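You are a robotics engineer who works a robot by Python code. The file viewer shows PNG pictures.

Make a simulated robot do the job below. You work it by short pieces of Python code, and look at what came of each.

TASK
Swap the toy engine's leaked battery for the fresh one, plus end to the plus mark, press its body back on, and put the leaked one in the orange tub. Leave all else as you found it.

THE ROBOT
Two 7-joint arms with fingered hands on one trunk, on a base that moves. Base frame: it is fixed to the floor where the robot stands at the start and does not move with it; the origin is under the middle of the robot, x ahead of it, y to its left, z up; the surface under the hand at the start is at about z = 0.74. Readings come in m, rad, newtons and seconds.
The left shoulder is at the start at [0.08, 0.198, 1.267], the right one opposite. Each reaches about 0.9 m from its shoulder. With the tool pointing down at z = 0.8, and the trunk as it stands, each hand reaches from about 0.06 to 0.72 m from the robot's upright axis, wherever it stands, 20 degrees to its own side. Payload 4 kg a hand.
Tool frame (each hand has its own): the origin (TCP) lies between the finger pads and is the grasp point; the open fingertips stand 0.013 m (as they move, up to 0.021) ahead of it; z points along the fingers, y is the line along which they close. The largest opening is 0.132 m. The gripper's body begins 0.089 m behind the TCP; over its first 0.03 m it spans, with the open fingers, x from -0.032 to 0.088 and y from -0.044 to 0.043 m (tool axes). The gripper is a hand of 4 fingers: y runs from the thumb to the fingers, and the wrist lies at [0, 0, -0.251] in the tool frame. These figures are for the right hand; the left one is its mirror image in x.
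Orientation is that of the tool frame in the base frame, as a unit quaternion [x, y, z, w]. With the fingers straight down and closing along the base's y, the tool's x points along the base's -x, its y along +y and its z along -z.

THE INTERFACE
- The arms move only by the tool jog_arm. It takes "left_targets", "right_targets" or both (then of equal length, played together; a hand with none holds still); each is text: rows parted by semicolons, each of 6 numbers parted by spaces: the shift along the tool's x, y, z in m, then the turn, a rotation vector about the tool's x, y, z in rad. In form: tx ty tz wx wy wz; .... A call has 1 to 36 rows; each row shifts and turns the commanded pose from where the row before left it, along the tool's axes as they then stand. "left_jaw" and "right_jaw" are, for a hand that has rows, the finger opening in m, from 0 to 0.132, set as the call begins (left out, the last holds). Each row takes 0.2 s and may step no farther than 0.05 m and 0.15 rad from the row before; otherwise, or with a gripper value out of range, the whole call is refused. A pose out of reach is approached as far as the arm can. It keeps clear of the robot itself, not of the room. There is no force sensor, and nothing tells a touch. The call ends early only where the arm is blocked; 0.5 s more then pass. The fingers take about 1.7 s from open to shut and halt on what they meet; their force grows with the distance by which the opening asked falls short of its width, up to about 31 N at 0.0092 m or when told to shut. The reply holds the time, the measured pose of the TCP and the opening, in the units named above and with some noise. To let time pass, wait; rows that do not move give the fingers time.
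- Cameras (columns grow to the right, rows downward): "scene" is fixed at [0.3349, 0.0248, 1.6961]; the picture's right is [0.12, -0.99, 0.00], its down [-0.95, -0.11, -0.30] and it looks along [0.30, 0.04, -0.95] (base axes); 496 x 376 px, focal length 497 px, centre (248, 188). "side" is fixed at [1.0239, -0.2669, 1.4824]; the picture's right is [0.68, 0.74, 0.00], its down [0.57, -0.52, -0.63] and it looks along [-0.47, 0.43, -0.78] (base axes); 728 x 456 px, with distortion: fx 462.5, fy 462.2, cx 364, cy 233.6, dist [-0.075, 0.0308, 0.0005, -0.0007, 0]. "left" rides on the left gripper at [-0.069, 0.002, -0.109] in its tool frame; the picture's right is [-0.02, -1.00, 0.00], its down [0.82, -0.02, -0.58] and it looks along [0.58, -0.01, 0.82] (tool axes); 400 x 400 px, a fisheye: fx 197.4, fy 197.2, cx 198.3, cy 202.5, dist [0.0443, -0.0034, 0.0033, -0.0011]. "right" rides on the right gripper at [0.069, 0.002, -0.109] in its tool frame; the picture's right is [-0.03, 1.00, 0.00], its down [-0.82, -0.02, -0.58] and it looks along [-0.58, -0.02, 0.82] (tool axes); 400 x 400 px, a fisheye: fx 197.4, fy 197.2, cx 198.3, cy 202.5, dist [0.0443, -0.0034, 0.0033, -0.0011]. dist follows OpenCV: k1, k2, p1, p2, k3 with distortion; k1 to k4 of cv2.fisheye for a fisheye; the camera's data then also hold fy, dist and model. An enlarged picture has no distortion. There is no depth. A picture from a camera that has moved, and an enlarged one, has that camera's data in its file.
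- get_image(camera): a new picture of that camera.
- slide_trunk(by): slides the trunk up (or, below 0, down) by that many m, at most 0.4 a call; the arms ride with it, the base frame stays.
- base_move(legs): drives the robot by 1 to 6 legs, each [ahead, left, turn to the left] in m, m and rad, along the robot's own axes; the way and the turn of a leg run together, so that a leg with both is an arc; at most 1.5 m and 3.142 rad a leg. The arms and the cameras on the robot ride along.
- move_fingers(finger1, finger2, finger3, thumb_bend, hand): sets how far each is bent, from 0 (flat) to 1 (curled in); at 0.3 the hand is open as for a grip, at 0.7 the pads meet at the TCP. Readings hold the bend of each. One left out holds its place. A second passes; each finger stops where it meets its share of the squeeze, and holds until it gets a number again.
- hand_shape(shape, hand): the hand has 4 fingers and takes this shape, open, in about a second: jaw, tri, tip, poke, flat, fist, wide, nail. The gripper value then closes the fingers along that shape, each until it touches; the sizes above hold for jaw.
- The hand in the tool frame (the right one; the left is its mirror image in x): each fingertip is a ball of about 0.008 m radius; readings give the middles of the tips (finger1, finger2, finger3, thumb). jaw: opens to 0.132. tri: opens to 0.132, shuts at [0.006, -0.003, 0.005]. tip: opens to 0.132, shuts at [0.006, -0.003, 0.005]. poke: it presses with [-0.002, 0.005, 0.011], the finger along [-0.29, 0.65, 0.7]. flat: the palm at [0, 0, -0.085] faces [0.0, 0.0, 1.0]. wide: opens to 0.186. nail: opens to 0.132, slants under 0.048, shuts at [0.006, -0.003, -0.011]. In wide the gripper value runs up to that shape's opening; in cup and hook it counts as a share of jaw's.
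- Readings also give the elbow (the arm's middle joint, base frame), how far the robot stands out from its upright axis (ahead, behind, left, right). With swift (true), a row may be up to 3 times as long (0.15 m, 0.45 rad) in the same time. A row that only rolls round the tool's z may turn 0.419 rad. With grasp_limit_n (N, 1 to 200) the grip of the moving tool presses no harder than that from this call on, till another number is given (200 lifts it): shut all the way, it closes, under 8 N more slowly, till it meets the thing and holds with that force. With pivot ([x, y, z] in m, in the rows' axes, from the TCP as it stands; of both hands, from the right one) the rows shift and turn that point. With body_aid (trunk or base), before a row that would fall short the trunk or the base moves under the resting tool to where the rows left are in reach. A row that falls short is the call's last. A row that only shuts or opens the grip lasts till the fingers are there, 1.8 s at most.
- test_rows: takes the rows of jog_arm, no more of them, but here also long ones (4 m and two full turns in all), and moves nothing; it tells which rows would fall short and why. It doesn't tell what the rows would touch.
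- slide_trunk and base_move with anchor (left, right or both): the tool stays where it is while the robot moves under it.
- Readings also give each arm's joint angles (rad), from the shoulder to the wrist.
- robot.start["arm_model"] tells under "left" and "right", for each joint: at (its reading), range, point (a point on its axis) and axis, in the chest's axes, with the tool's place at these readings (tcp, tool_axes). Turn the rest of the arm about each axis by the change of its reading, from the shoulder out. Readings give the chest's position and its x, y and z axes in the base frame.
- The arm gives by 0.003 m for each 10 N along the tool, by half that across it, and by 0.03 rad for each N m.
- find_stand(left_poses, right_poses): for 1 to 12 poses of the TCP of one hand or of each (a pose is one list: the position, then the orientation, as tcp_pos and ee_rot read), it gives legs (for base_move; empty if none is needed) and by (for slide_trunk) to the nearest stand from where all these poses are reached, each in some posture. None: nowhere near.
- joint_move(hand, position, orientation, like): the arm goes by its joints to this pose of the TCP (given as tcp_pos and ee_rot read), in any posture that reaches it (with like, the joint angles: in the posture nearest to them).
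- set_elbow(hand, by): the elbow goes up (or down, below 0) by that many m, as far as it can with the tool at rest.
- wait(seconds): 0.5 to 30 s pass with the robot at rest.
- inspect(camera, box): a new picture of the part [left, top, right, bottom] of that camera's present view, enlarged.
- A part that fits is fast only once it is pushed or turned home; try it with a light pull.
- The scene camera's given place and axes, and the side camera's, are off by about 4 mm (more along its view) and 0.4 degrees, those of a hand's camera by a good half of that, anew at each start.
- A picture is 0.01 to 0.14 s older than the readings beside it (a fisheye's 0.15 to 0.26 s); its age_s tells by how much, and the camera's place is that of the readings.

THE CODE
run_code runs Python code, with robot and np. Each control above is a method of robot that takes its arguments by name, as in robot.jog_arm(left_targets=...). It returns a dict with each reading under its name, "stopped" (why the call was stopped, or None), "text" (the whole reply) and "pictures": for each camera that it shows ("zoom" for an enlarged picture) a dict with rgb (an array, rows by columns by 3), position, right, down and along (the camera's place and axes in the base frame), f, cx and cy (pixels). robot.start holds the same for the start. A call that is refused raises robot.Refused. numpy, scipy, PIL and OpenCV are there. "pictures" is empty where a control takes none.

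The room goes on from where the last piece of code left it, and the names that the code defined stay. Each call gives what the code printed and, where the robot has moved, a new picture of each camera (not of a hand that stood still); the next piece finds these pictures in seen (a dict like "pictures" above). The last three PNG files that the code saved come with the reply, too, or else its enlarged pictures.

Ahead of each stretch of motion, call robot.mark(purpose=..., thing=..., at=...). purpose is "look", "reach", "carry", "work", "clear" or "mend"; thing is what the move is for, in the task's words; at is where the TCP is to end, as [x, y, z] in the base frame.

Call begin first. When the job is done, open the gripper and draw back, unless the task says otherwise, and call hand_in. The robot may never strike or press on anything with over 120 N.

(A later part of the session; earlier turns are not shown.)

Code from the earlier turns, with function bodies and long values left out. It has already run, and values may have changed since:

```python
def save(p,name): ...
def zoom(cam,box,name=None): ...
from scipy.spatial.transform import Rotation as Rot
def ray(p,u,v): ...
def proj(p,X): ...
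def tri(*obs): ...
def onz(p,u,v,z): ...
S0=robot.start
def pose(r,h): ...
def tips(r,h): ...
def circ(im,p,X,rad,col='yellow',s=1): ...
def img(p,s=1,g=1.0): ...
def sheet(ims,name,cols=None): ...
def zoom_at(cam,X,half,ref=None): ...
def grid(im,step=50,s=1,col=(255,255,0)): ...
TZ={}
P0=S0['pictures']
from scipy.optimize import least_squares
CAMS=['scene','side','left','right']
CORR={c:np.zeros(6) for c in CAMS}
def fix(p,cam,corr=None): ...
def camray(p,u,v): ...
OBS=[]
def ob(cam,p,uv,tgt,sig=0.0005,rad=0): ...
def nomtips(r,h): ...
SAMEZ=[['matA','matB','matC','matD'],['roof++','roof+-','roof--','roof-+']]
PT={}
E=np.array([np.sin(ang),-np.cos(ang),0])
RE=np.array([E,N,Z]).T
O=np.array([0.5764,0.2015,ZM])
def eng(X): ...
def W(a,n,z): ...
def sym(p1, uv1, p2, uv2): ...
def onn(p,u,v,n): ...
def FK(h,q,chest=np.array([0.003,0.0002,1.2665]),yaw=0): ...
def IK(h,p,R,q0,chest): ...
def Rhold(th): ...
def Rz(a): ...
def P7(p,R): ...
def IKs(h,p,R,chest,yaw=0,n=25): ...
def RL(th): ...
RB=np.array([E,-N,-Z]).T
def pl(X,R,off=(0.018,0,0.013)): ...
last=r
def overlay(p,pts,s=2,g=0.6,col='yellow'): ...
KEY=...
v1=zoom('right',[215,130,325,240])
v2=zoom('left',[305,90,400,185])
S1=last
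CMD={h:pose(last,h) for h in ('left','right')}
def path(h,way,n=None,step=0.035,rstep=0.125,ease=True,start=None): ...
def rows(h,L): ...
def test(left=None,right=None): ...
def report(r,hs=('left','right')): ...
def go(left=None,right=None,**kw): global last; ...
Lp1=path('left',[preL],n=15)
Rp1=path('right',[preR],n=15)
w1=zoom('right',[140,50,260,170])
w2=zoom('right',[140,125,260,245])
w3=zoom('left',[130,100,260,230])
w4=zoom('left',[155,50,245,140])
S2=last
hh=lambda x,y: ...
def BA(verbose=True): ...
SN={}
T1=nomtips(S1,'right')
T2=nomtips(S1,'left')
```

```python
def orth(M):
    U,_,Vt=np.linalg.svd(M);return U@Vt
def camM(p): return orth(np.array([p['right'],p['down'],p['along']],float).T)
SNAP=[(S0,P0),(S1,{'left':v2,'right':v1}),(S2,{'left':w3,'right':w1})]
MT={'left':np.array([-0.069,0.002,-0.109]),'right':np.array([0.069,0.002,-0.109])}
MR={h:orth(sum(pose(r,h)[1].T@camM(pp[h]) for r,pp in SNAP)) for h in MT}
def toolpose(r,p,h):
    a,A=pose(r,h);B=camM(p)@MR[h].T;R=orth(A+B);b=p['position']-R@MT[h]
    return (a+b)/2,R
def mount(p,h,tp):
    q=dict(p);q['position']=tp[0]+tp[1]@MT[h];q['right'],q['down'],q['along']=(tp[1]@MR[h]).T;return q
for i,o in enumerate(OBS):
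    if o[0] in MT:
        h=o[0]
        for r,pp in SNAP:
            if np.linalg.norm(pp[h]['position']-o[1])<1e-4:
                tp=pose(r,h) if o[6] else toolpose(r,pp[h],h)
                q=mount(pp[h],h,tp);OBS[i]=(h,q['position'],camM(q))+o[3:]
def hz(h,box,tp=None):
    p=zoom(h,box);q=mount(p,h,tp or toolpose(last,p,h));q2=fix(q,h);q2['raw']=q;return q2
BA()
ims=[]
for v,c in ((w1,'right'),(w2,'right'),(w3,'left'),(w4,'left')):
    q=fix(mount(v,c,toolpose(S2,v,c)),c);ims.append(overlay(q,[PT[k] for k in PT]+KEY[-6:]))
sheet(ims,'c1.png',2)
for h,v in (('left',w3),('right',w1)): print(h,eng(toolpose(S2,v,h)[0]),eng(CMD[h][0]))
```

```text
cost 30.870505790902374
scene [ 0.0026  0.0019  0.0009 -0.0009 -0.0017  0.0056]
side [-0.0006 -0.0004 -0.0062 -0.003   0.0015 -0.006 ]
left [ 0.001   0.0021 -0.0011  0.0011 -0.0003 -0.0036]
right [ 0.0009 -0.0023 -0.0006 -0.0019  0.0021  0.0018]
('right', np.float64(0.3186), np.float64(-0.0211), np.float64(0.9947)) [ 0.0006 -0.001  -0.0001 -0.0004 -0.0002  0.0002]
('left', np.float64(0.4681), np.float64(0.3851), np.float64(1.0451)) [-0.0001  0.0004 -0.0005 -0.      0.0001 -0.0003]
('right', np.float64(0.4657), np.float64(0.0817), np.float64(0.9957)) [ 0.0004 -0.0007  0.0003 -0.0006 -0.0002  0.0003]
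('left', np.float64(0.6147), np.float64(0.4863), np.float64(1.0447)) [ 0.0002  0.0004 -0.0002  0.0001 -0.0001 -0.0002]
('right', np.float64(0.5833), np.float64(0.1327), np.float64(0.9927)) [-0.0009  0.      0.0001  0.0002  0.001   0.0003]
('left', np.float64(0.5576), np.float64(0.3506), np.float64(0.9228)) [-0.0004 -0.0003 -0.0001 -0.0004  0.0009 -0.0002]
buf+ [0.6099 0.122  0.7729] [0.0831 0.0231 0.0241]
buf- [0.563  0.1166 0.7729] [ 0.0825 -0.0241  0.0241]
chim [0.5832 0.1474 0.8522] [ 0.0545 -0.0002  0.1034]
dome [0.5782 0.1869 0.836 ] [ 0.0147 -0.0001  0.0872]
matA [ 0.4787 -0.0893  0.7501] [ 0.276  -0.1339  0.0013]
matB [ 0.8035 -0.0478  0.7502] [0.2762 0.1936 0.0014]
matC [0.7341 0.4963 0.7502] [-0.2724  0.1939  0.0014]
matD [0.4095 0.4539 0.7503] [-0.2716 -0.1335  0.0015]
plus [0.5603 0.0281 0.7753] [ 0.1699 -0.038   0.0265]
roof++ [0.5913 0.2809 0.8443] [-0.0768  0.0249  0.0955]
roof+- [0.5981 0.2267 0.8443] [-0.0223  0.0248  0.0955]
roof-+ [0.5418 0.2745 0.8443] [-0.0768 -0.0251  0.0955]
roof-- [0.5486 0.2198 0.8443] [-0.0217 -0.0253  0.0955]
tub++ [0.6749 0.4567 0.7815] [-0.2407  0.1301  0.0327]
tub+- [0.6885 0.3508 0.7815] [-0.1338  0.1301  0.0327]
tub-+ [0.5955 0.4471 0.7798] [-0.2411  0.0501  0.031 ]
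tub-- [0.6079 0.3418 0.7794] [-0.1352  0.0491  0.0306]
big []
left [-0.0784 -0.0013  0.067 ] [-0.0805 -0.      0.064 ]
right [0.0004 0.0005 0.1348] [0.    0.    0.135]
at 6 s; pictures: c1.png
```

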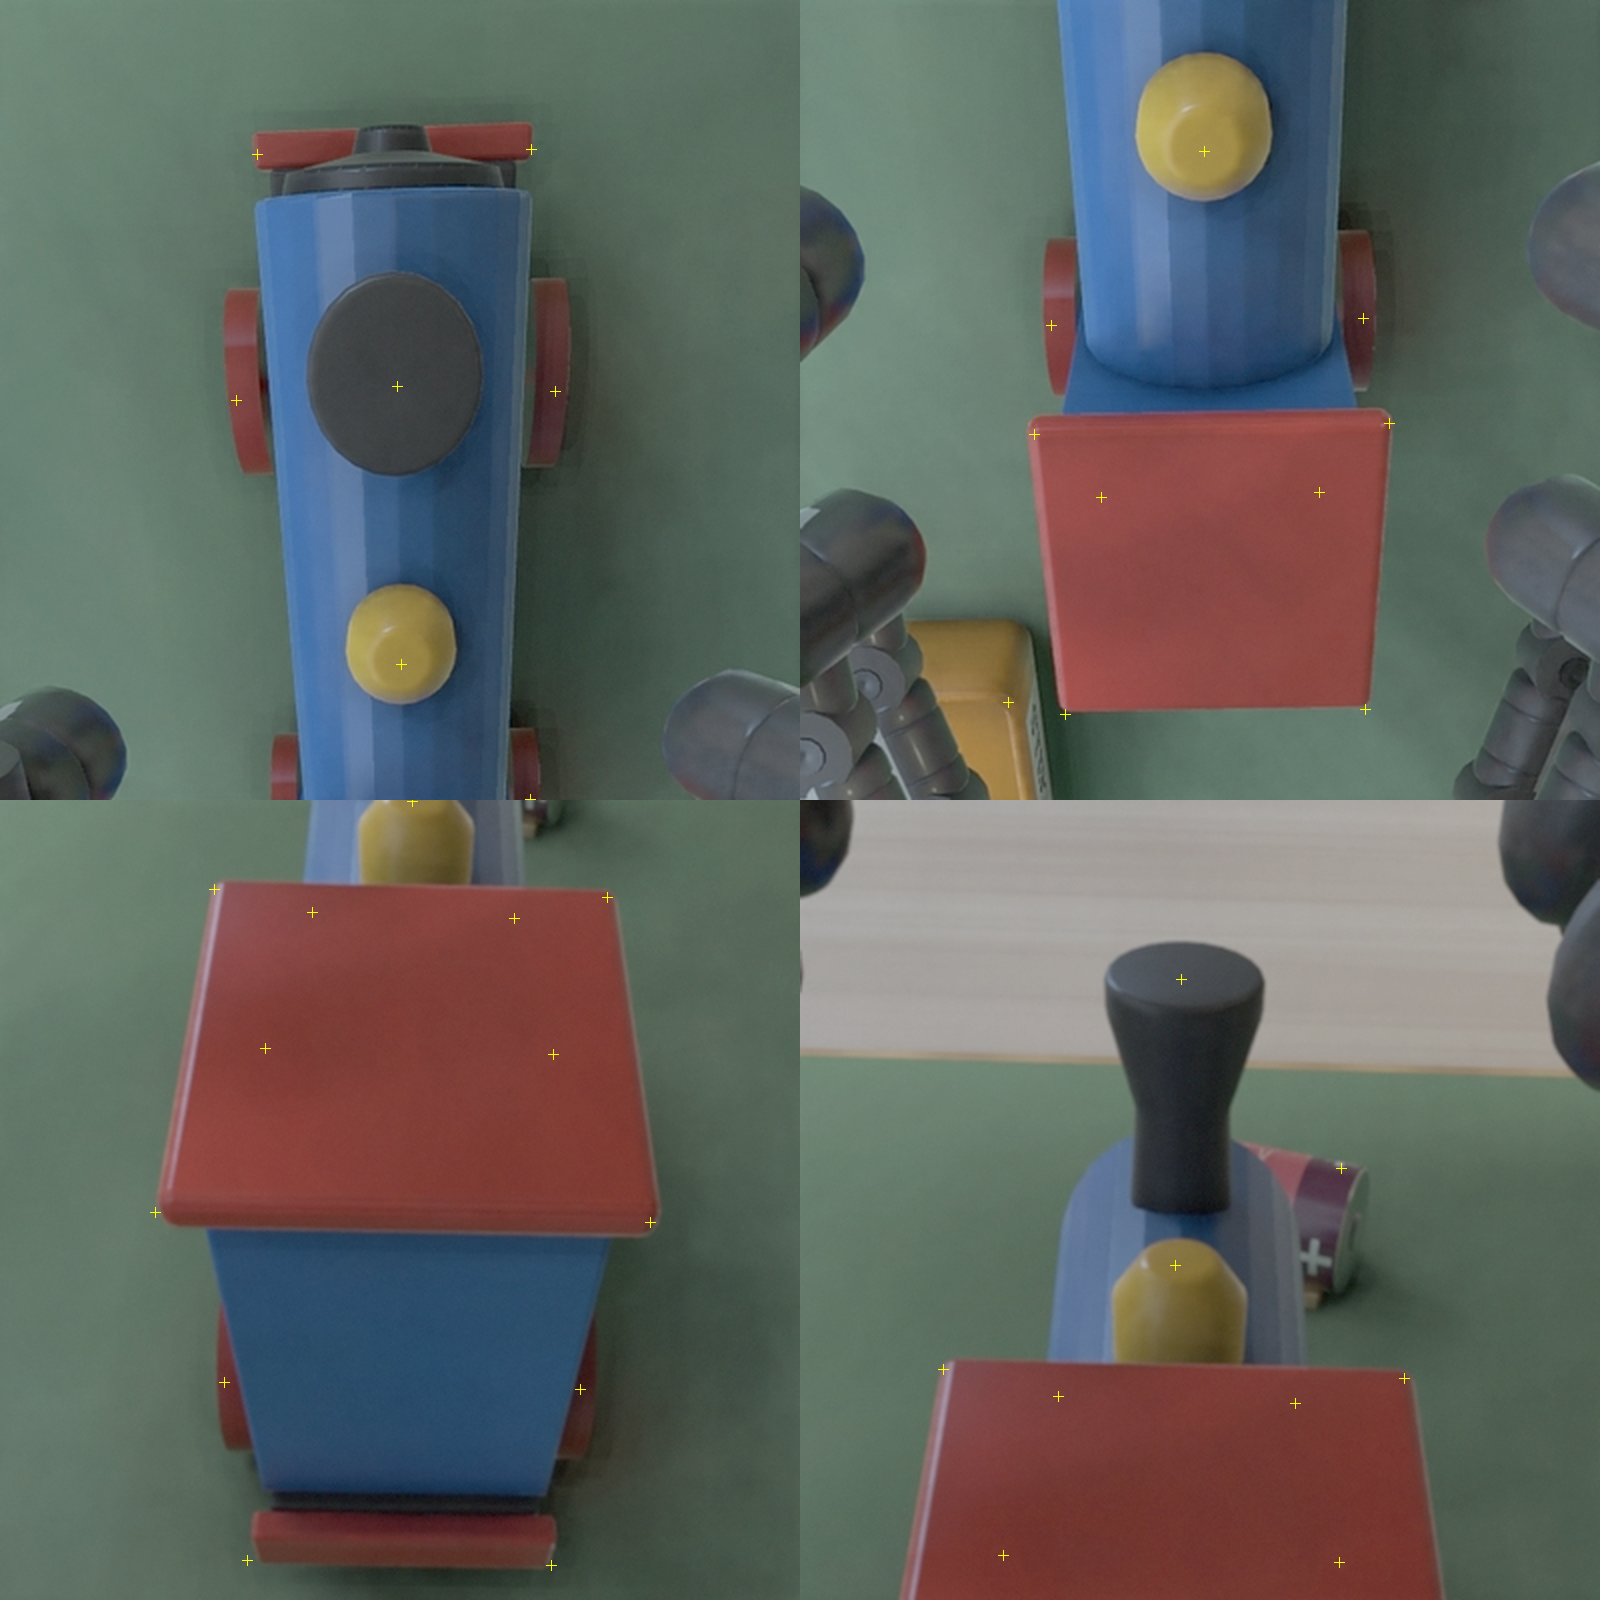

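```python
ZM=0.750;O=O+0.001*E;O[2]=ZM
CMD['left']=toolpose(S2,w3,'left');CMD['right']=((toolpose(S2,w1,'right')[0]+CMD['right'][0])/2,CMD['right'][1])
def pl(X,R,off=(0.018,0,0.005)): return X-R@np.array(off),R
hold=pl(W(-.044,0,.0155),RL(66));grab=(W(0.001,0,.048),RB)
Lp=path('left',[hold],n=5);Rp=path('right',[grab],n=5)
t=robot.test_rows(left_targets=rows('left',Lp),right_targets=rows('right',Rp));print(t['text'])
if 'every row is in reach' in t['text']:
    robot.mark(purpose="reach",thing="toy engine: chassis (left hand) and body (right hand)",at=grab[0].round(4).tolist())
    r=go(Lp,Rp,right_jaw=0.062)
```

```text
every row is in reach
left fingertips at the last pose, as now bent (base frame): [[0.647, 0.24, 0.797], [0.645, 0.255, 0.764], [0.498, 0.236, 0.764], [0.5, 0.222, 0.797]]
right fingertips at the last pose, as now bent (base frame): [[0.537, 0.176, 0.794], [0.532, 0.212, 0.794], [0.614, 0.222, 0.794], [0.618, 0.187, 0.793]]
t 7.7 stopped None
left eng [-0.0439 -0.0001  0.032 ] err [-2.6079 -0.0552 -1.9775] rot [ 0.001   0.0042 -0.0037] gap 0.1318 bend [0.3, 0.3, 0.3, 0.3]
  tips [[-0.0185, 0.074, 0.0052], [0.018, 0.074, 0.0042], [0.0177, -0.0733, 0.0058], [-0.018, -0.0742, 0.0047]]
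  tips eng [[-0.0312, 0.0739, 0.0468], [-0.0471, 0.074, 0.0139], [-0.0461, -0.0733, 0.0134], [-0.0325, -0.0743, 0.0464]] q [0.497, -0.255, 0.709, 0.951, 1.929, -2.318, 0.538]
right eng [0.002  0.0002 0.0464] err [ 0.9527  0.2266 -1.6   ] rot [ 0.0002  0.0028 -0.0014] gap 0.0617 bend [0.52, 0.52, 0.52, 0.51]
  tips [[0.0178, 0.0381, 0.005], [-0.0176, 0.0381, 0.0054], [-0.018, -0.0376, 0.0051], [0.0182, -0.0394, 0.0051]]
  tips eng [[0.0197, -0.0379, 0.0413], [-0.0157, -0.0378, 0.041], [-0.016, 0.0379, 0.0414], [0.0202, 0.0396, 0.0413]] q [-0.698, -0.077, 1.066, 0.728, 2.416, 2.121, -0.157]
at 8 s; pictures: scene, right, left, side
```

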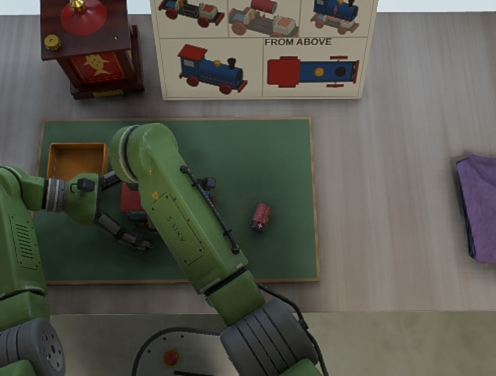

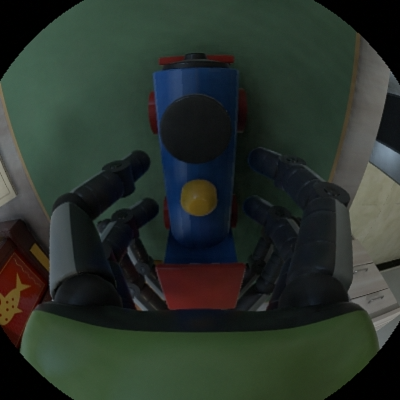

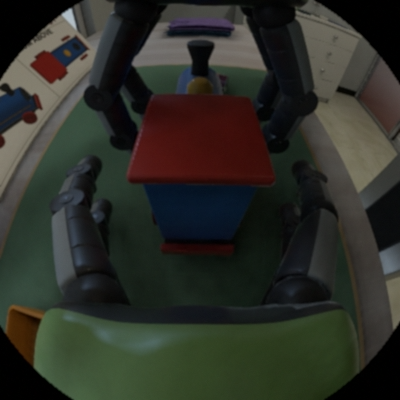

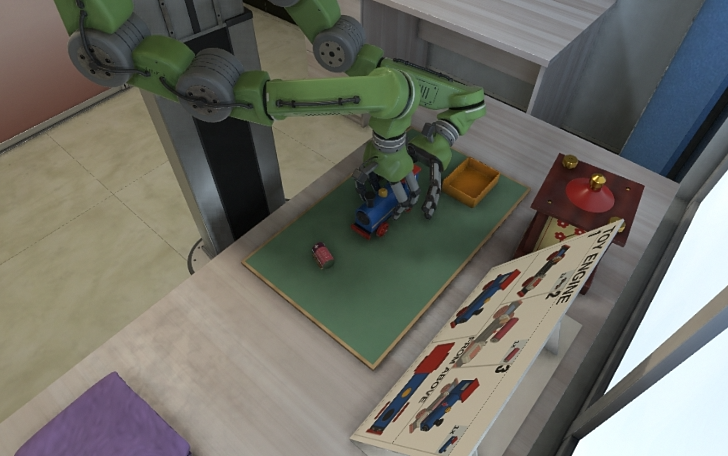

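```python
CMD['left']=(CMD['left'][0]+RE@np.array([-0.002,0.0005,-0.002]),CMD['left'][1])
robot.mark(purpose="reach",thing="toy engine's chassis: pinch its rear wheels",at=CMD['left'][0].round(4).tolist())
r=robot.move_fingers(finger2=0.7,finger3=0.7,hand='left');last=r;report(r)
a=zoom('side',[345,165,455,245],'d1.png')
```

```text
t 8.8 stopped None
left eng [-0.0441 -0.0001  0.0322] err [-0.819  -0.629   0.2225] rot [ 0.0026  0.0048 -0.0011] gap 0.1328 bend [0.3, 0.51, 0.51, 0.32]
  tips [[-0.0185, 0.074, 0.0052], [0.018, 0.0377, 0.0115], [0.0182, -0.037, 0.011], [-0.018, -0.0742, 0.0047]]
  tips eng [[-0.0316, 0.0738, 0.0471], [-0.0409, 0.0376, 0.0112], [-0.0416, -0.0371, 0.011], [-0.0325, -0.0744, 0.0465]] q [0.497, -0.257, 0.71, 0.951, 1.929, -2.318, 0.538]
right eng [0.0018 0.0001 0.0467] err [ 0.8408  0.1402 -1.3   ] rot [ 0.0017  0.0041 -0.0014] gap 0.0617 bend [0.52, 0.52, 0.52, 0.51]
  tips [[0.0178, 0.0381, 0.005], [-0.0176, 0.0381, 0.0054], [-0.018, -0.0376, 0.0051], [0.0182, -0.0394, 0.0051]]
  tips eng [[0.0196, -0.038, 0.0416], [-0.0158, -0.0379, 0.0413], [-0.0161, 0.0378, 0.0417], [0.0201, 0.0395, 0.0416]] q [-0.698, -0.079, 1.068, 0.73, 2.416, 2.121, -0.157]
at 9 s; pictures: scene, side, d1.png
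```

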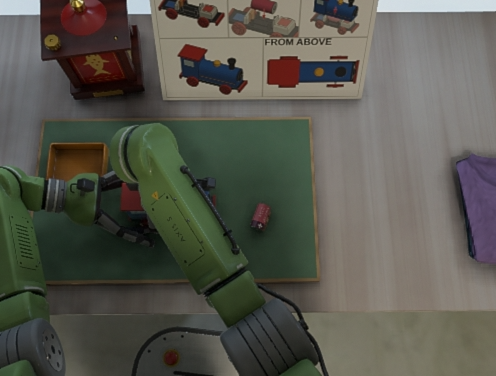

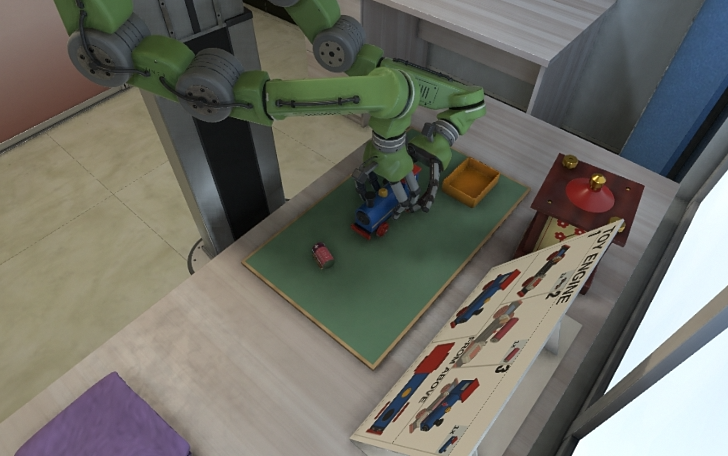

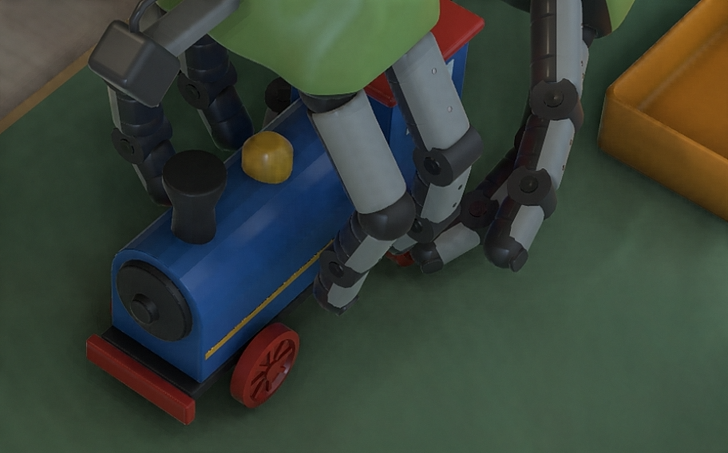

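```python
robot.mark(purpose="reach",thing="toy engine's body: grip the boiler",at=CMD['right'][0].round(4).tolist())
r=go(None,[CMD['right']],right_jaw=0.0)
SEAT=last
ref={'r':zoom('right',[135,40,265,170]),'l':zoom('left',[125,150,275,270]),'s':zoom('side',[345,188,420,245])}
ref['rf']=robot.get_image(camera='right')['pictures']['right'];ref['lf']=robot.get_image(camera='left')['pictures']['left']
sheet([img(ref[k],1,0.6) for k in 'rls'],'d1.png')
```

```text
t 11.3 stopped None
left eng [-0.0436  0.0009  0.0312] err [-0.3816  0.424  -0.7775] rot [ 0.001   0.0042 -0.0037] gap 0.1328 bend [0.3, 0.52, 0.51, 0.32]
  tips [[-0.0185, 0.074, 0.0052], [0.018, 0.0366, 0.0099], [0.0182, -0.037, 0.011], [-0.018, -0.0742, 0.0047]]
  tips eng [[-0.031, 0.0749, 0.046], [-0.0419, 0.0375, 0.0108], [-0.0412, -0.0361, 0.0101], [-0.0322, -0.0733, 0.0456]] q [0.499, -0.257, 0.71, 0.951, 1.93, -2.321, 0.538]
right eng [ 0.0012 -0.0004  0.0471] err [ 0.1695 -0.3787 -0.9   ] rot [ 0.0017  0.0041 -0.0014] gap 0.0384 bend [0.6, 0.6, 0.6, 0.58]
  tips [[0.0184, 0.0266, 0.0037], [-0.018, 0.0247, 0.0037], [-0.0179, -0.0262, 0.0044], [0.0183, -0.0254, 0.0038]]
  tips eng [[0.0195, -0.027, 0.0433], [-0.0169, -0.025, 0.0434], [-0.0167, 0.0259, 0.0428], [0.0195, 0.025, 0.0433]] q [-0.7, -0.075, 1.066, 0.728, 2.414, 2.121, -0.155]
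at 11 s; pictures: scene, right, side
```

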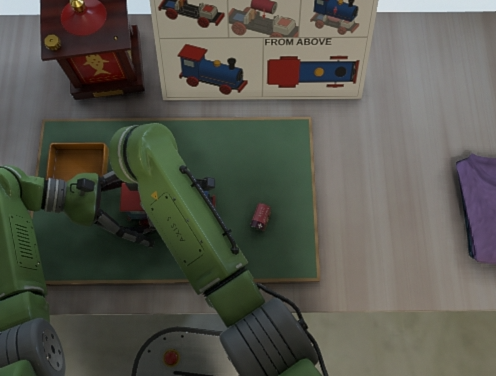

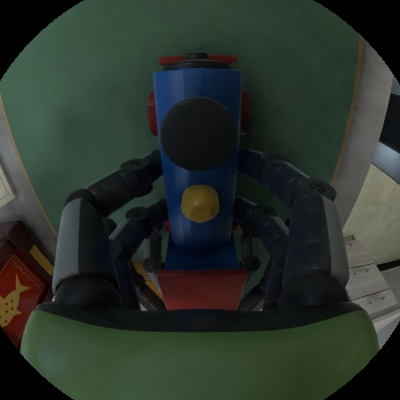

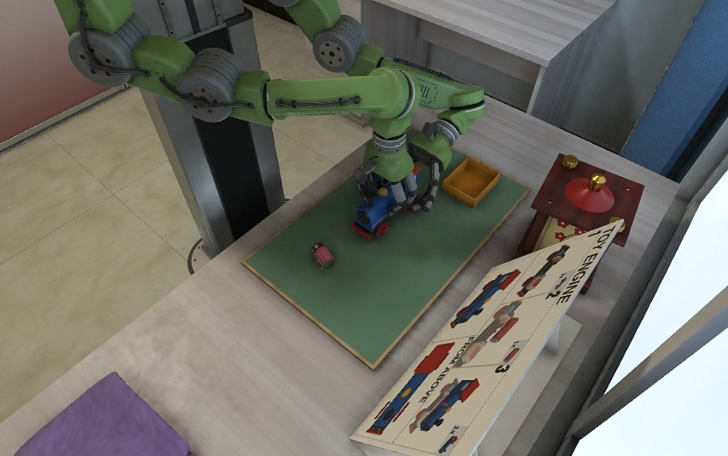

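```python
def shift(h,d,n,start=None):
    p,R=start or CMD[h];d=RE@np.array(d,float)
    return [(p+d*(i+1)/n,R) for i in range(n)]
GRAB=CMD['right']
robot.mark(purpose="work",thing="toy engine's body: pull it off the chassis",at=(GRAB[0]+[0,0,.012]).round(4).tolist())
r=go(None,shift('right',[0,0,.012],4))
now={'r':zoom('right',[135,40,265,170]),'l':zoom('left',[125,150,275,270]),'s':zoom('side',[345,188,420,245])}
sheet([img(ref[k],1,0.6) for k in 'rls']+[img(now[k],1,0.6) for k in 'rls'],'d2.png',3)
```

```text
t 12.5 stopped None
left eng [-0.0436  0.0007  0.031 ] err [-0.3079  0.2129 -0.9775] rot [ 0.001   0.0042 -0.0037] gap 0.1328 bend [0.3, 0.52, 0.51, 0.32]
  tips [[-0.0185, 0.074, 0.0052], [0.0183, 0.0364, 0.0104], [0.0175, -0.037, 0.0105], [-0.018, -0.0742, 0.0047]]
  tips eng [[-0.0309, 0.0747, 0.0458], [-0.0414, 0.0371, 0.0101], [-0.0413, -0.0363, 0.0107], [-0.0322, -0.0735, 0.0454]] q [0.499, -0.246, 0.686, 0.969, 1.932, -2.323, 0.543]
right eng [ 0.0005 -0.0016  0.0623] err [-0.4917 -1.6047  2.3   ] rot [ 0.0032  0.0055 -0.0014] gap 0.0384 bend [0.6, 0.6, 0.6, 0.58]
  tips [[0.0184, 0.0266, 0.0037], [-0.018, 0.0247, 0.0037], [-0.0179, -0.0262, 0.0044], [0.0183, -0.0254, 0.0038]]
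  tips eng [[0.0188, -0.0282, 0.0584], [-0.0175, -0.0263, 0.0586], [-0.0174, 0.0246, 0.0581], [0.0188, 0.0238, 0.0585]] q [-0.702, -0.098, 1.134, 0.7, 2.4, 2.145, -0.168]
at 12 s; pictures: scene, right, side
```

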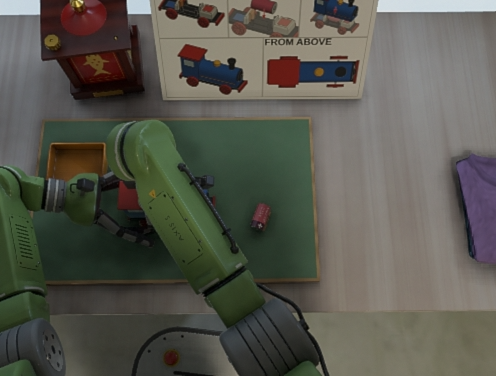

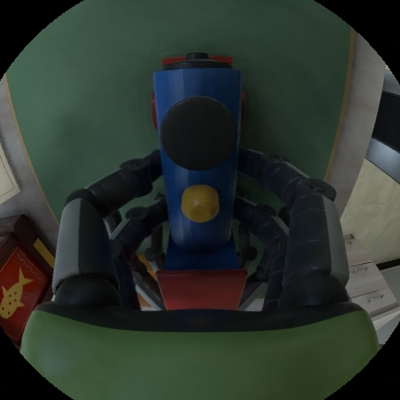

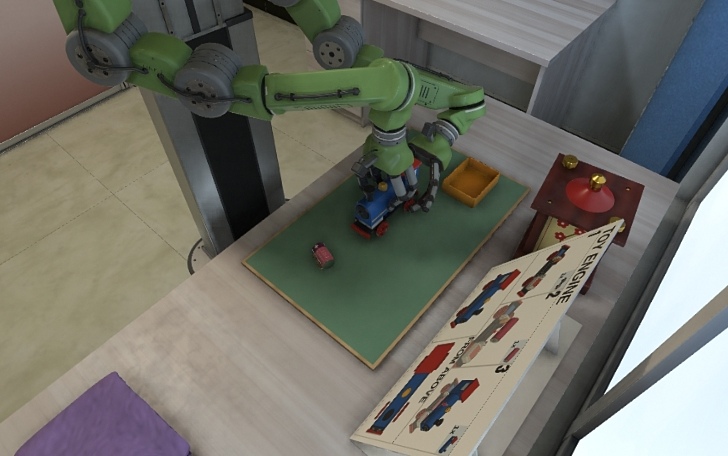

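View /workdir/runs/start0/d2.png

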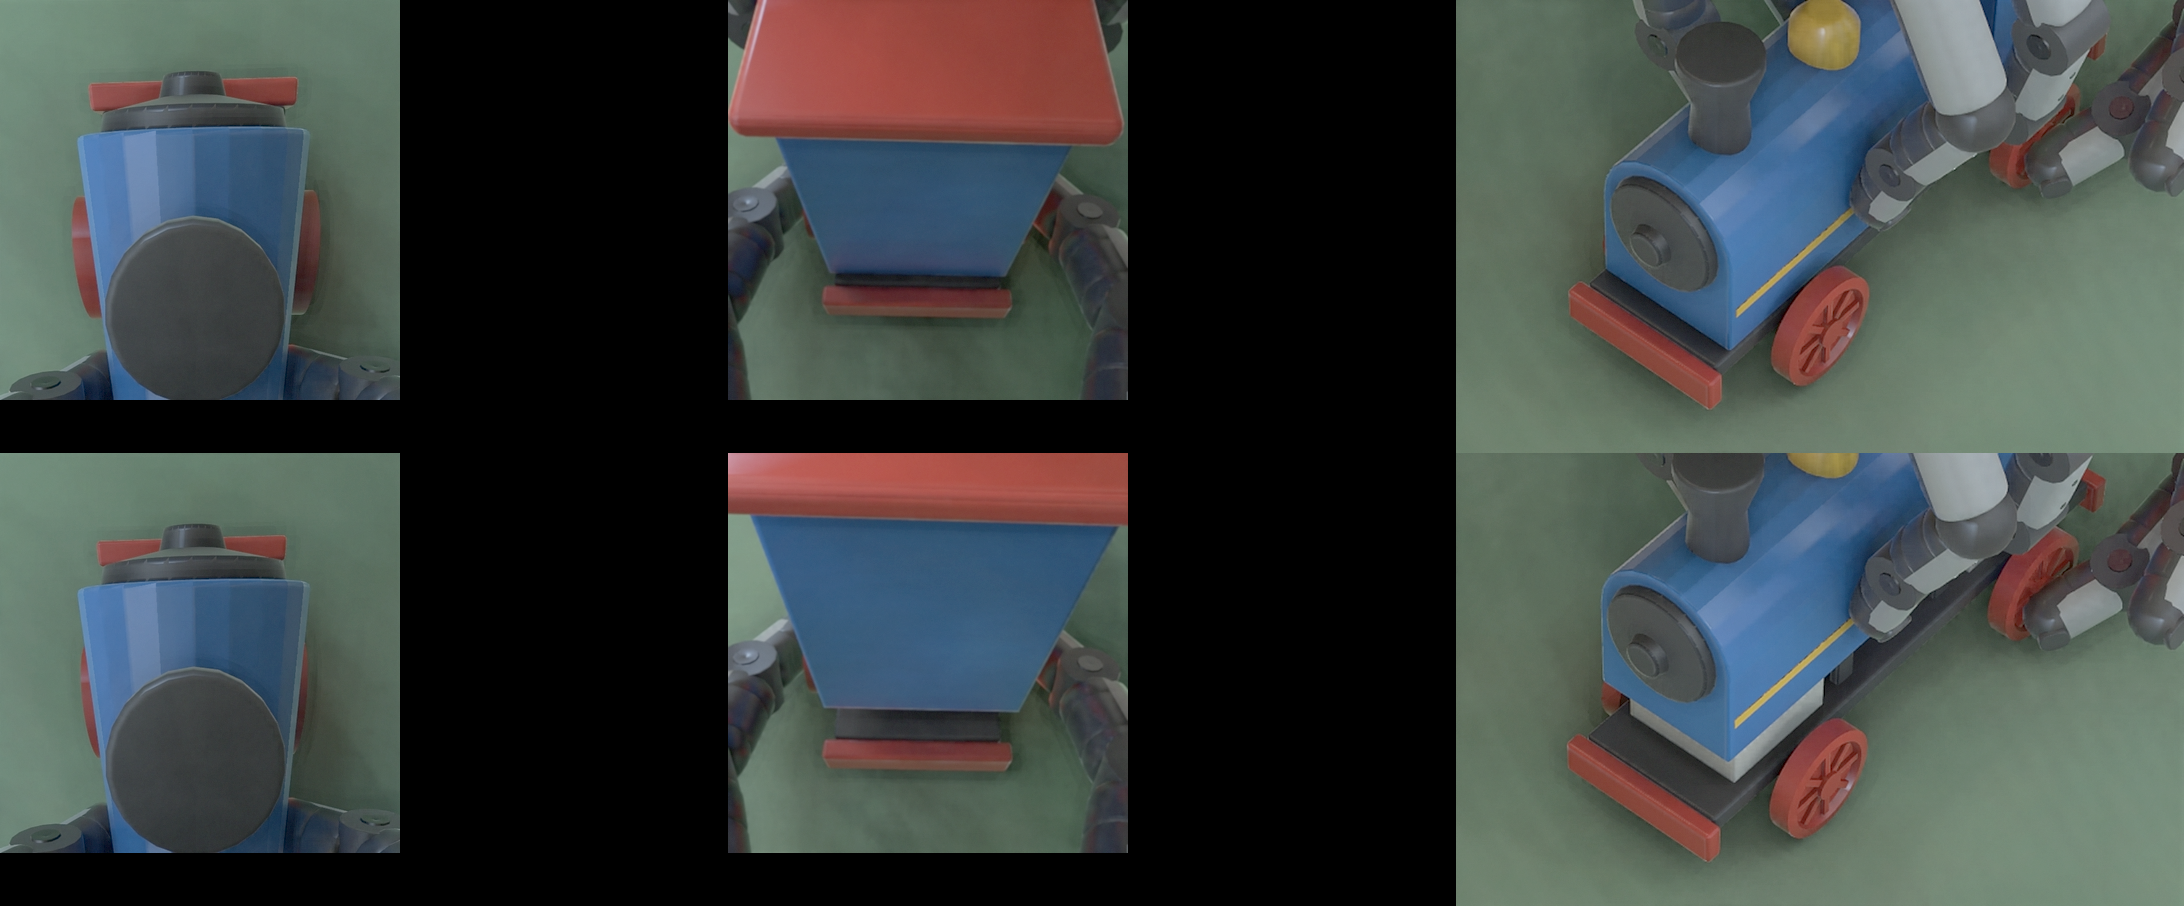

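```python
S_12=last;ref12=now
park=(np.array([0.57,-0.18,0.88]),RB)
Rp=shift('right',[0,0,.024],2)
Rp+=path('right',[(W(0.003,0,.108),RB),(W(0.06,-0.004,.128),RB),park],start=Rp[-1],step=0.042)
t=robot.test_rows(right_targets=rows('right',Rp));print(t['text'],len(Rp))
print([eng(p).round(3).tolist() for p,R in Rp])
if 'every row is in reach' in t['text']:
    robot.mark(purpose="carry",thing="toy engine's body: lift it off and hold it aside",at=park[0].round(4).tolist())
    r=go(None,Rp)
```

```text
every row is in reach
right fingertips at the last pose, as now bent (base frame): [[0.545, -0.202, 0.876], [0.542, -0.166, 0.876], [0.592, -0.159, 0.876], [0.596, -0.195, 0.876]] 14
[[0.001, -0.0, 0.072], [0.001, -0.0, 0.084], [0.004, -0.0, 0.11], [0.029, -0.001, 0.123], [0.065, -0.005, 0.128], [0.099, -0.009, 0.129], [0.135, -0.014, 0.129], [0.174, -0.019, 0.129], [0.213, -0.025, 0.13], [0.25, -0.031, 0.13], [0.286, -0.037, 0.13], [0.318, -0.043, 0.13], [0.348, -0.049, 0.13], [0.377, -0.055, 0.13]]
t 15.7 stopped None
left eng [-0.0434  0.0004  0.0328] err [-0.1476 -0.1101  0.8225] rot [ 0.0026  0.0048 -0.0011] gap 0.1328 bend [0.3, 0.52, 0.51, 0.32]
  tips [[-0.0185, 0.074, 0.0052], [0.0183, 0.0364, 0.0104], [0.0175, -0.037, 0.0105], [-0.018, -0.0742, 0.0047]]
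  tips eng [[-0.031, 0.0743, 0.0477], [-0.0414, 0.0368, 0.0119], [-0.0411, -0.0366, 0.0124], [-0.0318, -0.0739, 0.0471]] q [0.497, -0.269, 0.731, 0.956, 1.939, -2.33, 0.557]
right eng [ 0.3754 -0.0564  0.1336] err [-1.2079 -1.5592  3.6   ] rot [ 0.0049  0.0096 -0.0014] gap 0.0382 bend [0.6, 0.6, 0.6, 0.58]
  tips [[0.0184, 0.0266, 0.0037], [-0.018, 0.0247, 0.0037], [-0.018, -0.0245, 0.0034], [0.0183, -0.0254, 0.0038]]
  tips eng [[0.3937, -0.083, 0.1296], [0.3573, -0.081, 0.13], [0.3574, -0.0318, 0.1305], [0.3937, -0.031, 0.1297]] q [0.25, -0.675, 1.621, 0.97, 2.187, 2.477, -1.339]
at 16 s; pictures: scene, right, side
```

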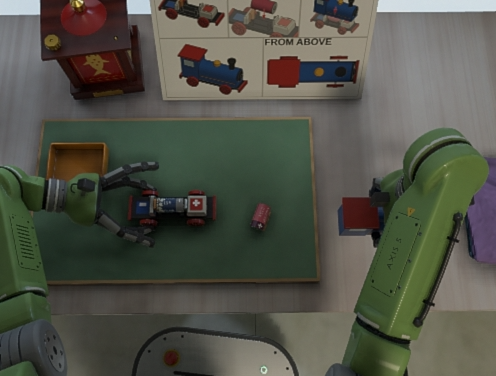

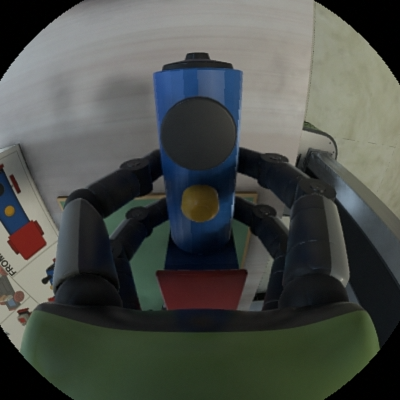

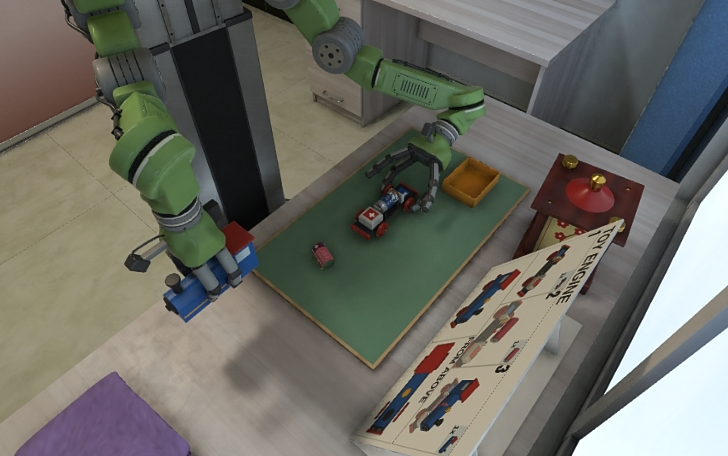

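```python
k1=zoom('side',[350,180,426,240]);k2=zoom('scene',[135,178,217,238]);k3=hz('left',[155,115,245,205]);k4=hz('left',[135,140,265,270])
sheet([grid(img(k1,2,0.6),50,2)],'f1.png');sheet([grid(img(k2,3,0.6),50,3)],'f2.png');sheet([grid(img(k3,2,0.6),50,2),grid(img(k4,2,0.6),50,2)],'f3.png')
```

```text
at 16 s; pictures: f1.png, f2.png, f3.png
```

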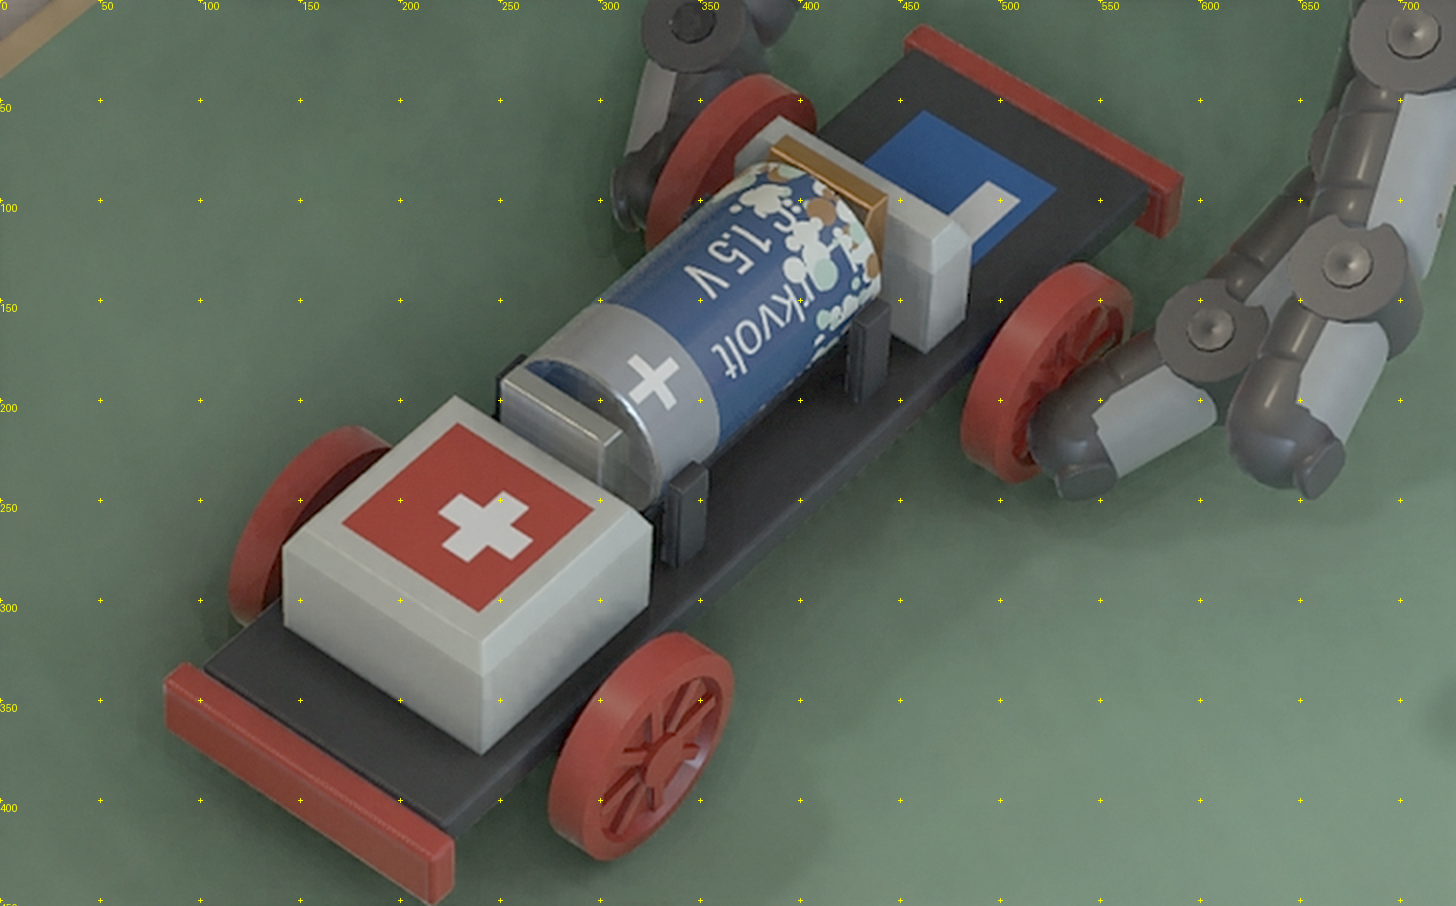

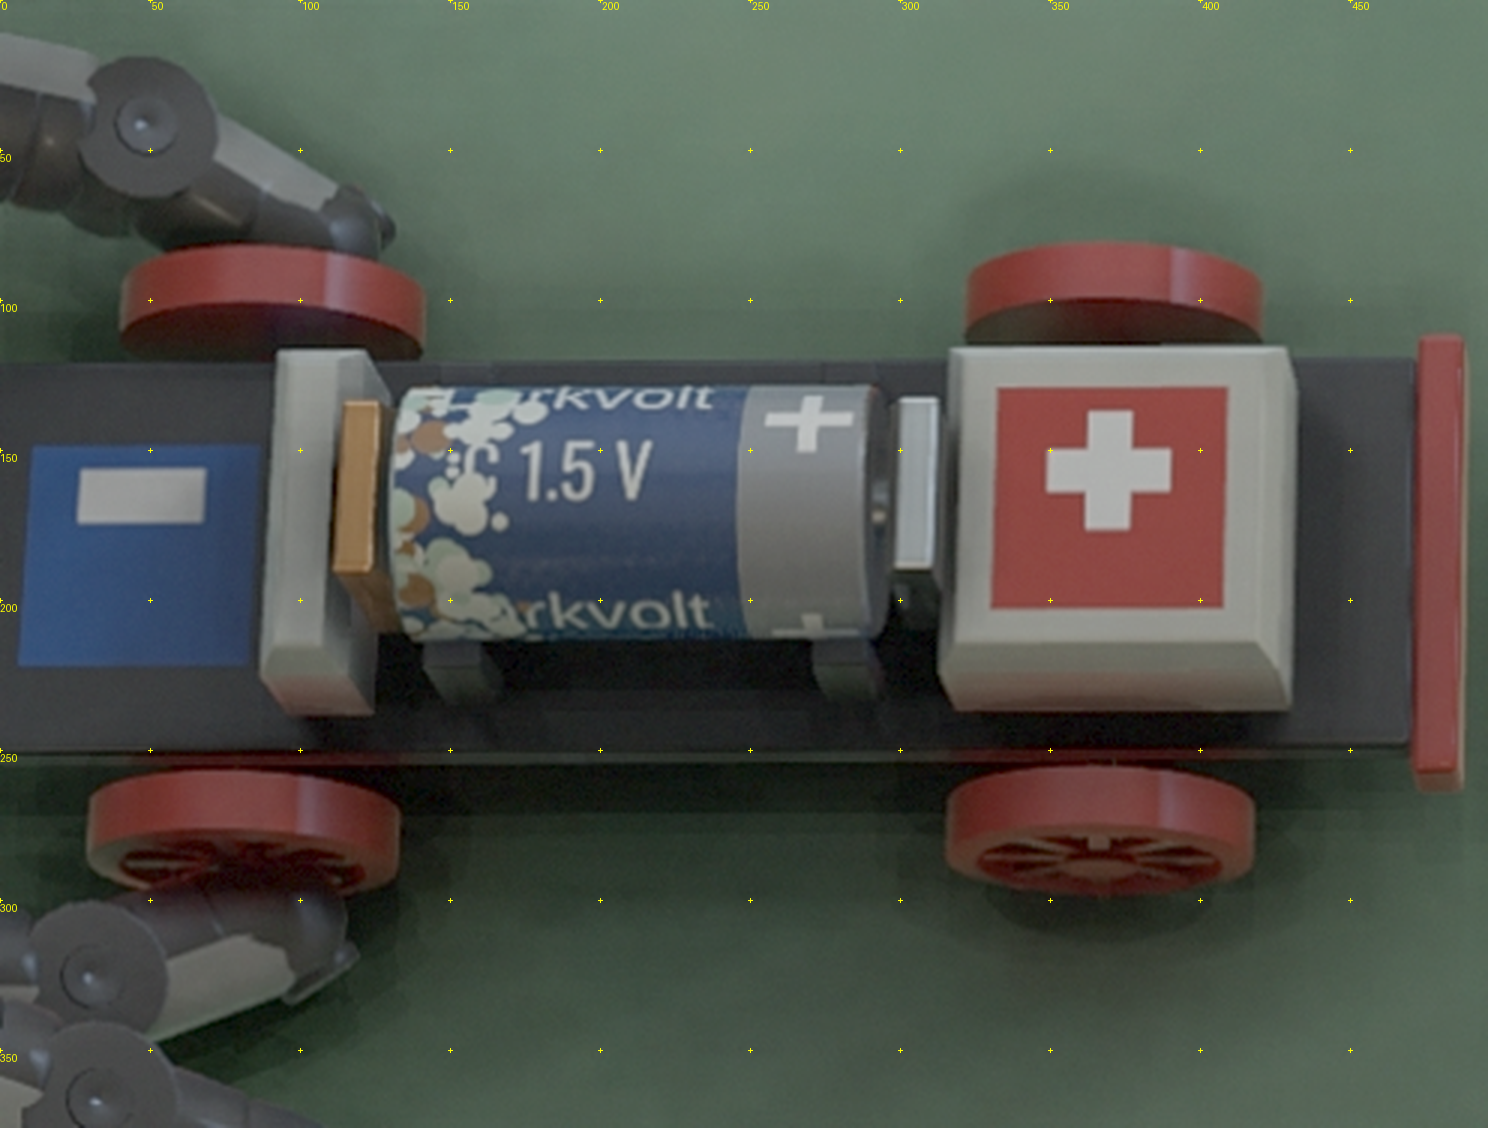

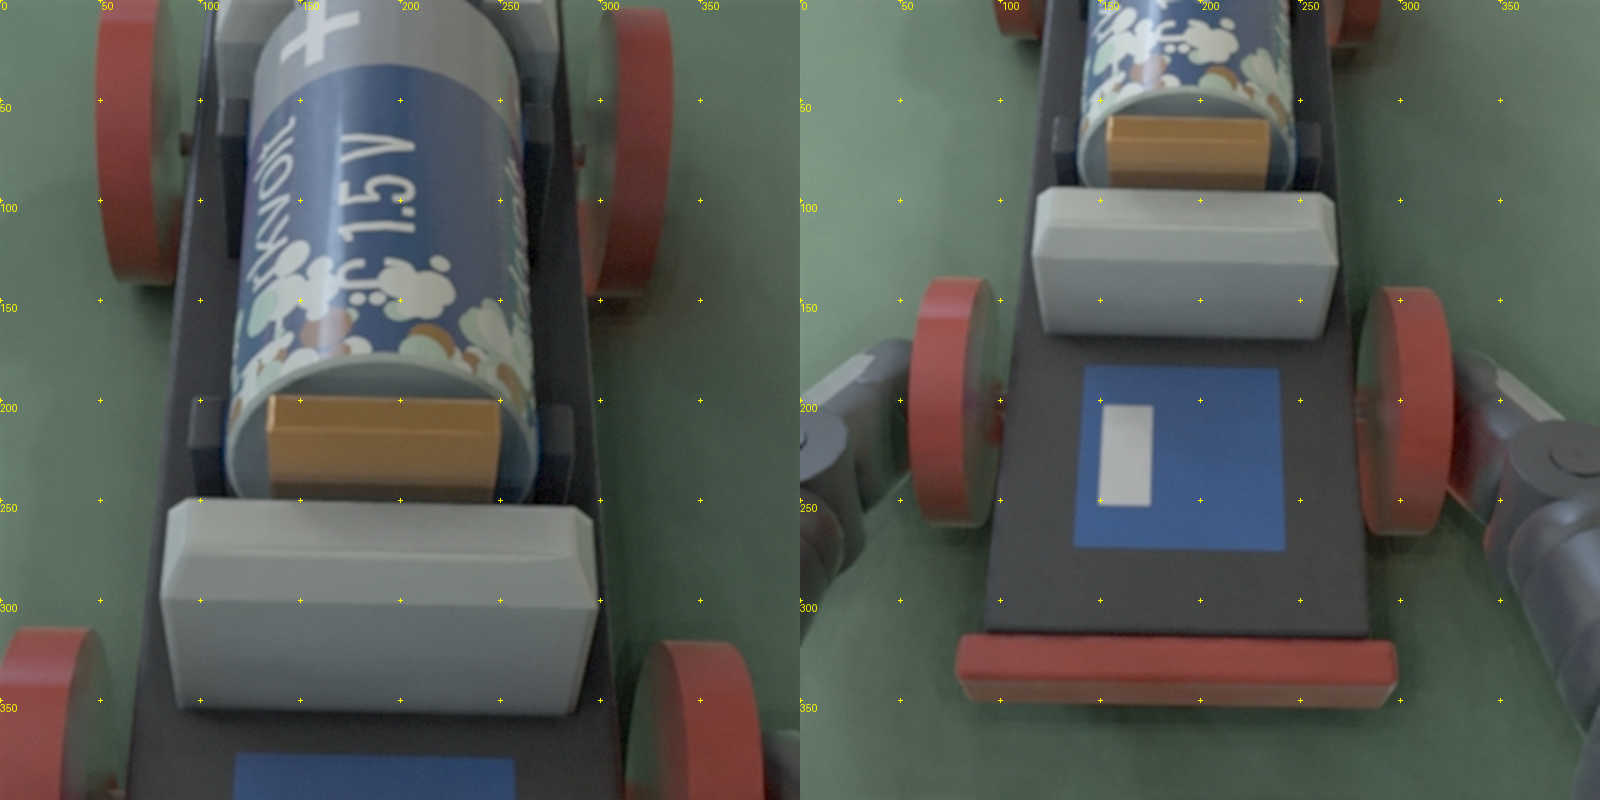

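```python
S3=last
K1,K2=fix(k1,'side'),fix(k2,'scene')
feat={'red r-':((458,422),(991,608),None),'red r+':((594,509),(998,388),None),'red f+':((478,612),(1228,387),None),'red f-':((342,523),(1223,607),None),
'blue r-':((923,110),(18,666),(k4,1285,551)),'blue r+':((1057,188),(32,445),(k4,1074,546)),
'sil f-':((503,380),(936,566),None),'sil f+':((604,446),(938,398),None),'sil r+':((622,431),(900,398),None),'sil r-':((521,366),(897,567),None),
'or f-':((770,150),(371,571),(k3,499,400)),'or f+':((870,211),(379,402),(k3,270,396)),'or r+':((886,197),(344,402),(k3,268,430)),'or r-':((786,136),(335,571),(k3,499,434)),
'oldplus':((653,382),(809,423),(k3,318,20)),'block f+ bottom':((483,755),None,None)}
for n,(a,b,c) in feat.items():
    if b is None: continue
    o=[(K1,a[0]/2,a[1]/2),(K2,b[0]/3,b[1]/3)];X,e=tri(*o);s=''
    if c: s=(proj(c[0],X)[0]*2-np.array(c[1:])%800,eng(tri(*o,(c[0],*hh(*c[1:])))[0]))
    print(n,eng(X),round(e,4),s)
print('posts bottom',[eng(onz(K1,x/2,y/2,ZM+.024)) for x,y in ((677,568),(706,542),(860,404),(887,380),(483,755),(648,605),(284,626),(927,353),(965,318))])
print('posts top',[onn(K1,x/2,y/2,.0165) for x,y in ((677,495),(708,469),(860,331),(890,305))])
print('block',[onn(K1,x/2,y/2,.018) for x,y in ((483,755),(483,672),(652,525),(927,353),(930,282),(970,246))])
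```

```text
red r- [ 0.0374 -0.0125  0.0441] 0.0 
red r+ [0.0375 0.0111 0.044 ] 0.0 
red f+ [0.0614 0.011  0.044 ] 0.0 
red f- [ 0.0613 -0.0126  0.0441] 0.0 
blue r- [-0.0669 -0.0124  0.0238] 0.0002 (array([7.1423, 1.2701]), array([-0.0668, -0.0121,  0.0239]))
blue r+ [-0.0668  0.0117  0.0241] 0.0002 (array([3.8874, 1.1324]), array([-0.0667,  0.0118,  0.0242]))
sil f- [ 0.0322 -0.0095  0.0501] 0.0002 
sil f+ [0.0321 0.0083 0.0499] 0.0001 
sil r+ [0.0282 0.0083 0.0497] 0.0002 
sil r- [ 0.0282 -0.0095  0.0496] 0.0001 
or f- [-0.0256 -0.0095  0.0494] 0.0 (array([ 8.1134, -0.3071]), array([-0.0256, -0.0092,  0.0493]))
or f+ [-0.0254  0.0084  0.0496] 0.0003 (array([ 8.1163, -5.8818]), array([-0.0255,  0.0086,  0.0494]))
or r+ [-0.029   0.0084  0.0496] 0.0003 (array([ 7.9812, -4.9695]), array([-0.0291,  0.0086,  0.0494]))
or r- [-0.0292 -0.0094  0.0493] 0.0001 (array([9.5526, 1.1624]), array([-0.0292, -0.0092,  0.0494]))
oldplus [0.0188 0.0058 0.0497] 0.0001 (array([ 7.263 , 12.8933]), array([0.0192, 0.0061, 0.0505]))
posts bottom [array([0.0244, 0.0156, 0.024 ]), array([0.0181, 0.0156, 0.024 ]), array([-0.0156,  0.0159,  0.024 ]), array([-0.0216,  0.016 ,  0.024 ]), array([0.0667, 0.0167, 0.024 ]), array([0.0321, 0.0168, 0.024 ]), array([ 0.0669, -0.018 ,  0.024 ]), array([-0.0292,  0.0171,  0.024 ]), array([-0.038,  0.017,  0.024])]
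posts top [array([0.0265, 0.0165, 0.0414]), array([0.0199, 0.0165, 0.041 ]), array([-0.0132,  0.0165,  0.0411]), array([-0.0199,  0.0165,  0.0409])]
block [array([0.0683, 0.018 , 0.0264]), array([0.0688, 0.018 , 0.0438]), array([0.0338, 0.018 , 0.0426]), array([-0.0278,  0.018 ,  0.0258]), array([-0.0269,  0.018 ,  0.0409]), array([-0.0359,  0.018 ,  0.0408])]
at 16 s; pictures: none, as the robot has not moved
```

```python
BC=np.array([0.0012,-0.0004,0.038])
TOFF=np.array([-0.006,-0.003,0.005])
pre=pl(W(*BC)+RL(25)@np.array([0,0,-0.04]),RL(25),TOFF)
Lp=shift('left',[0,0,.001],1)
Lp+=path('left',[pre],start=Lp[-1])
t=robot.test_rows(left_targets=rows('left',Lp));print(t['text'],len(Lp))
if 'every row is in reach' in t['text']:
    robot.mark(purpose="reach",thing="leaked battery",at=pre[0].round(4).tolist())
    r=go(Lp,None,left_jaw=0.132)
    r=robot.hand_shape(shape='tip',hand='left');last=r;report(r,['left'])
```

```text
every row is in reach
left fingertips at the last pose, as now bent (base frame): [[0.652, 0.214, 0.829], [0.61, 0.24, 0.81], [0.538, 0.231, 0.81], [0.505, 0.196, 0.83]] 8
t 18.2 stopped None
left eng [-0.0226  0.0031  0.0764] err [0.6705 0.4676 0.1519] rot [-0.0011  0.0035  0.0028] gap 0.1306 bend [0.3, 0.3, 0.3, 0.31]
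  tips [[-0.0185, 0.074, 0.0052], [0.0187, 0.0743, 0.0049], [0.0182, -0.0745, 0.0053], [-0.018, -0.0742, 0.0047]]
  tips eng [[-0.0038, 0.0771, 0.0794], [-0.0377, 0.0773, 0.064], [-0.0367, -0.0715, 0.064], [-0.0041, -0.0711, 0.0798]] q [0.087, -0.513, 1.063, 1.344, 1.318, -2.337, 1.045]
right eng [ 0.3756 -0.0566  0.1334] err [-1.0349 -1.7829  3.4   ] rot [ 0.0004  0.0056 -0.0029] gap 0.0382 bend [0.6, 0.6, 0.6, 0.58]
  tips [[0.0184, 0.0266, 0.0037], [-0.018, 0.0247, 0.0037], [-0.018, -0.0245, 0.0034], [0.0183, -0.0254, 0.0038]]
  tips eng [[0.3939, -0.0833, 0.1296], [0.3575, -0.0813, 0.1298], [0.3576, -0.0321, 0.1301], [0.3939, -0.0313, 0.1295]] q [0.248, -0.675, 1.621, 0.972, 2.183, 2.475, -1.335]
t 19.1 stopped None
left eng [-0.0225  0.0031  0.0764] err [0.7697 0.4549 0.1519] rot [-0.0013  0.0008  0.0027] gap 0.1306 bend [0.3, 0.3, 0.3, 0.31]
  tips [[-0.0185, 0.074, 0.0052], [0.0187, 0.0743, 0.0049], [0.0182, -0.0745, 0.0053], [-0.018, -0.0742, 0.0047]]
  tips eng [[-0.0037, 0.0771, 0.0794], [-0.0376, 0.0773, 0.064], [-0.0365, -0.0715, 0.064], [-0.004, -0.0711, 0.0798]] q [0.087, -0.513, 1.061, 1.344, 1.318, -2.337, 1.045]
at 19 s; pictures: scene, left, side
```

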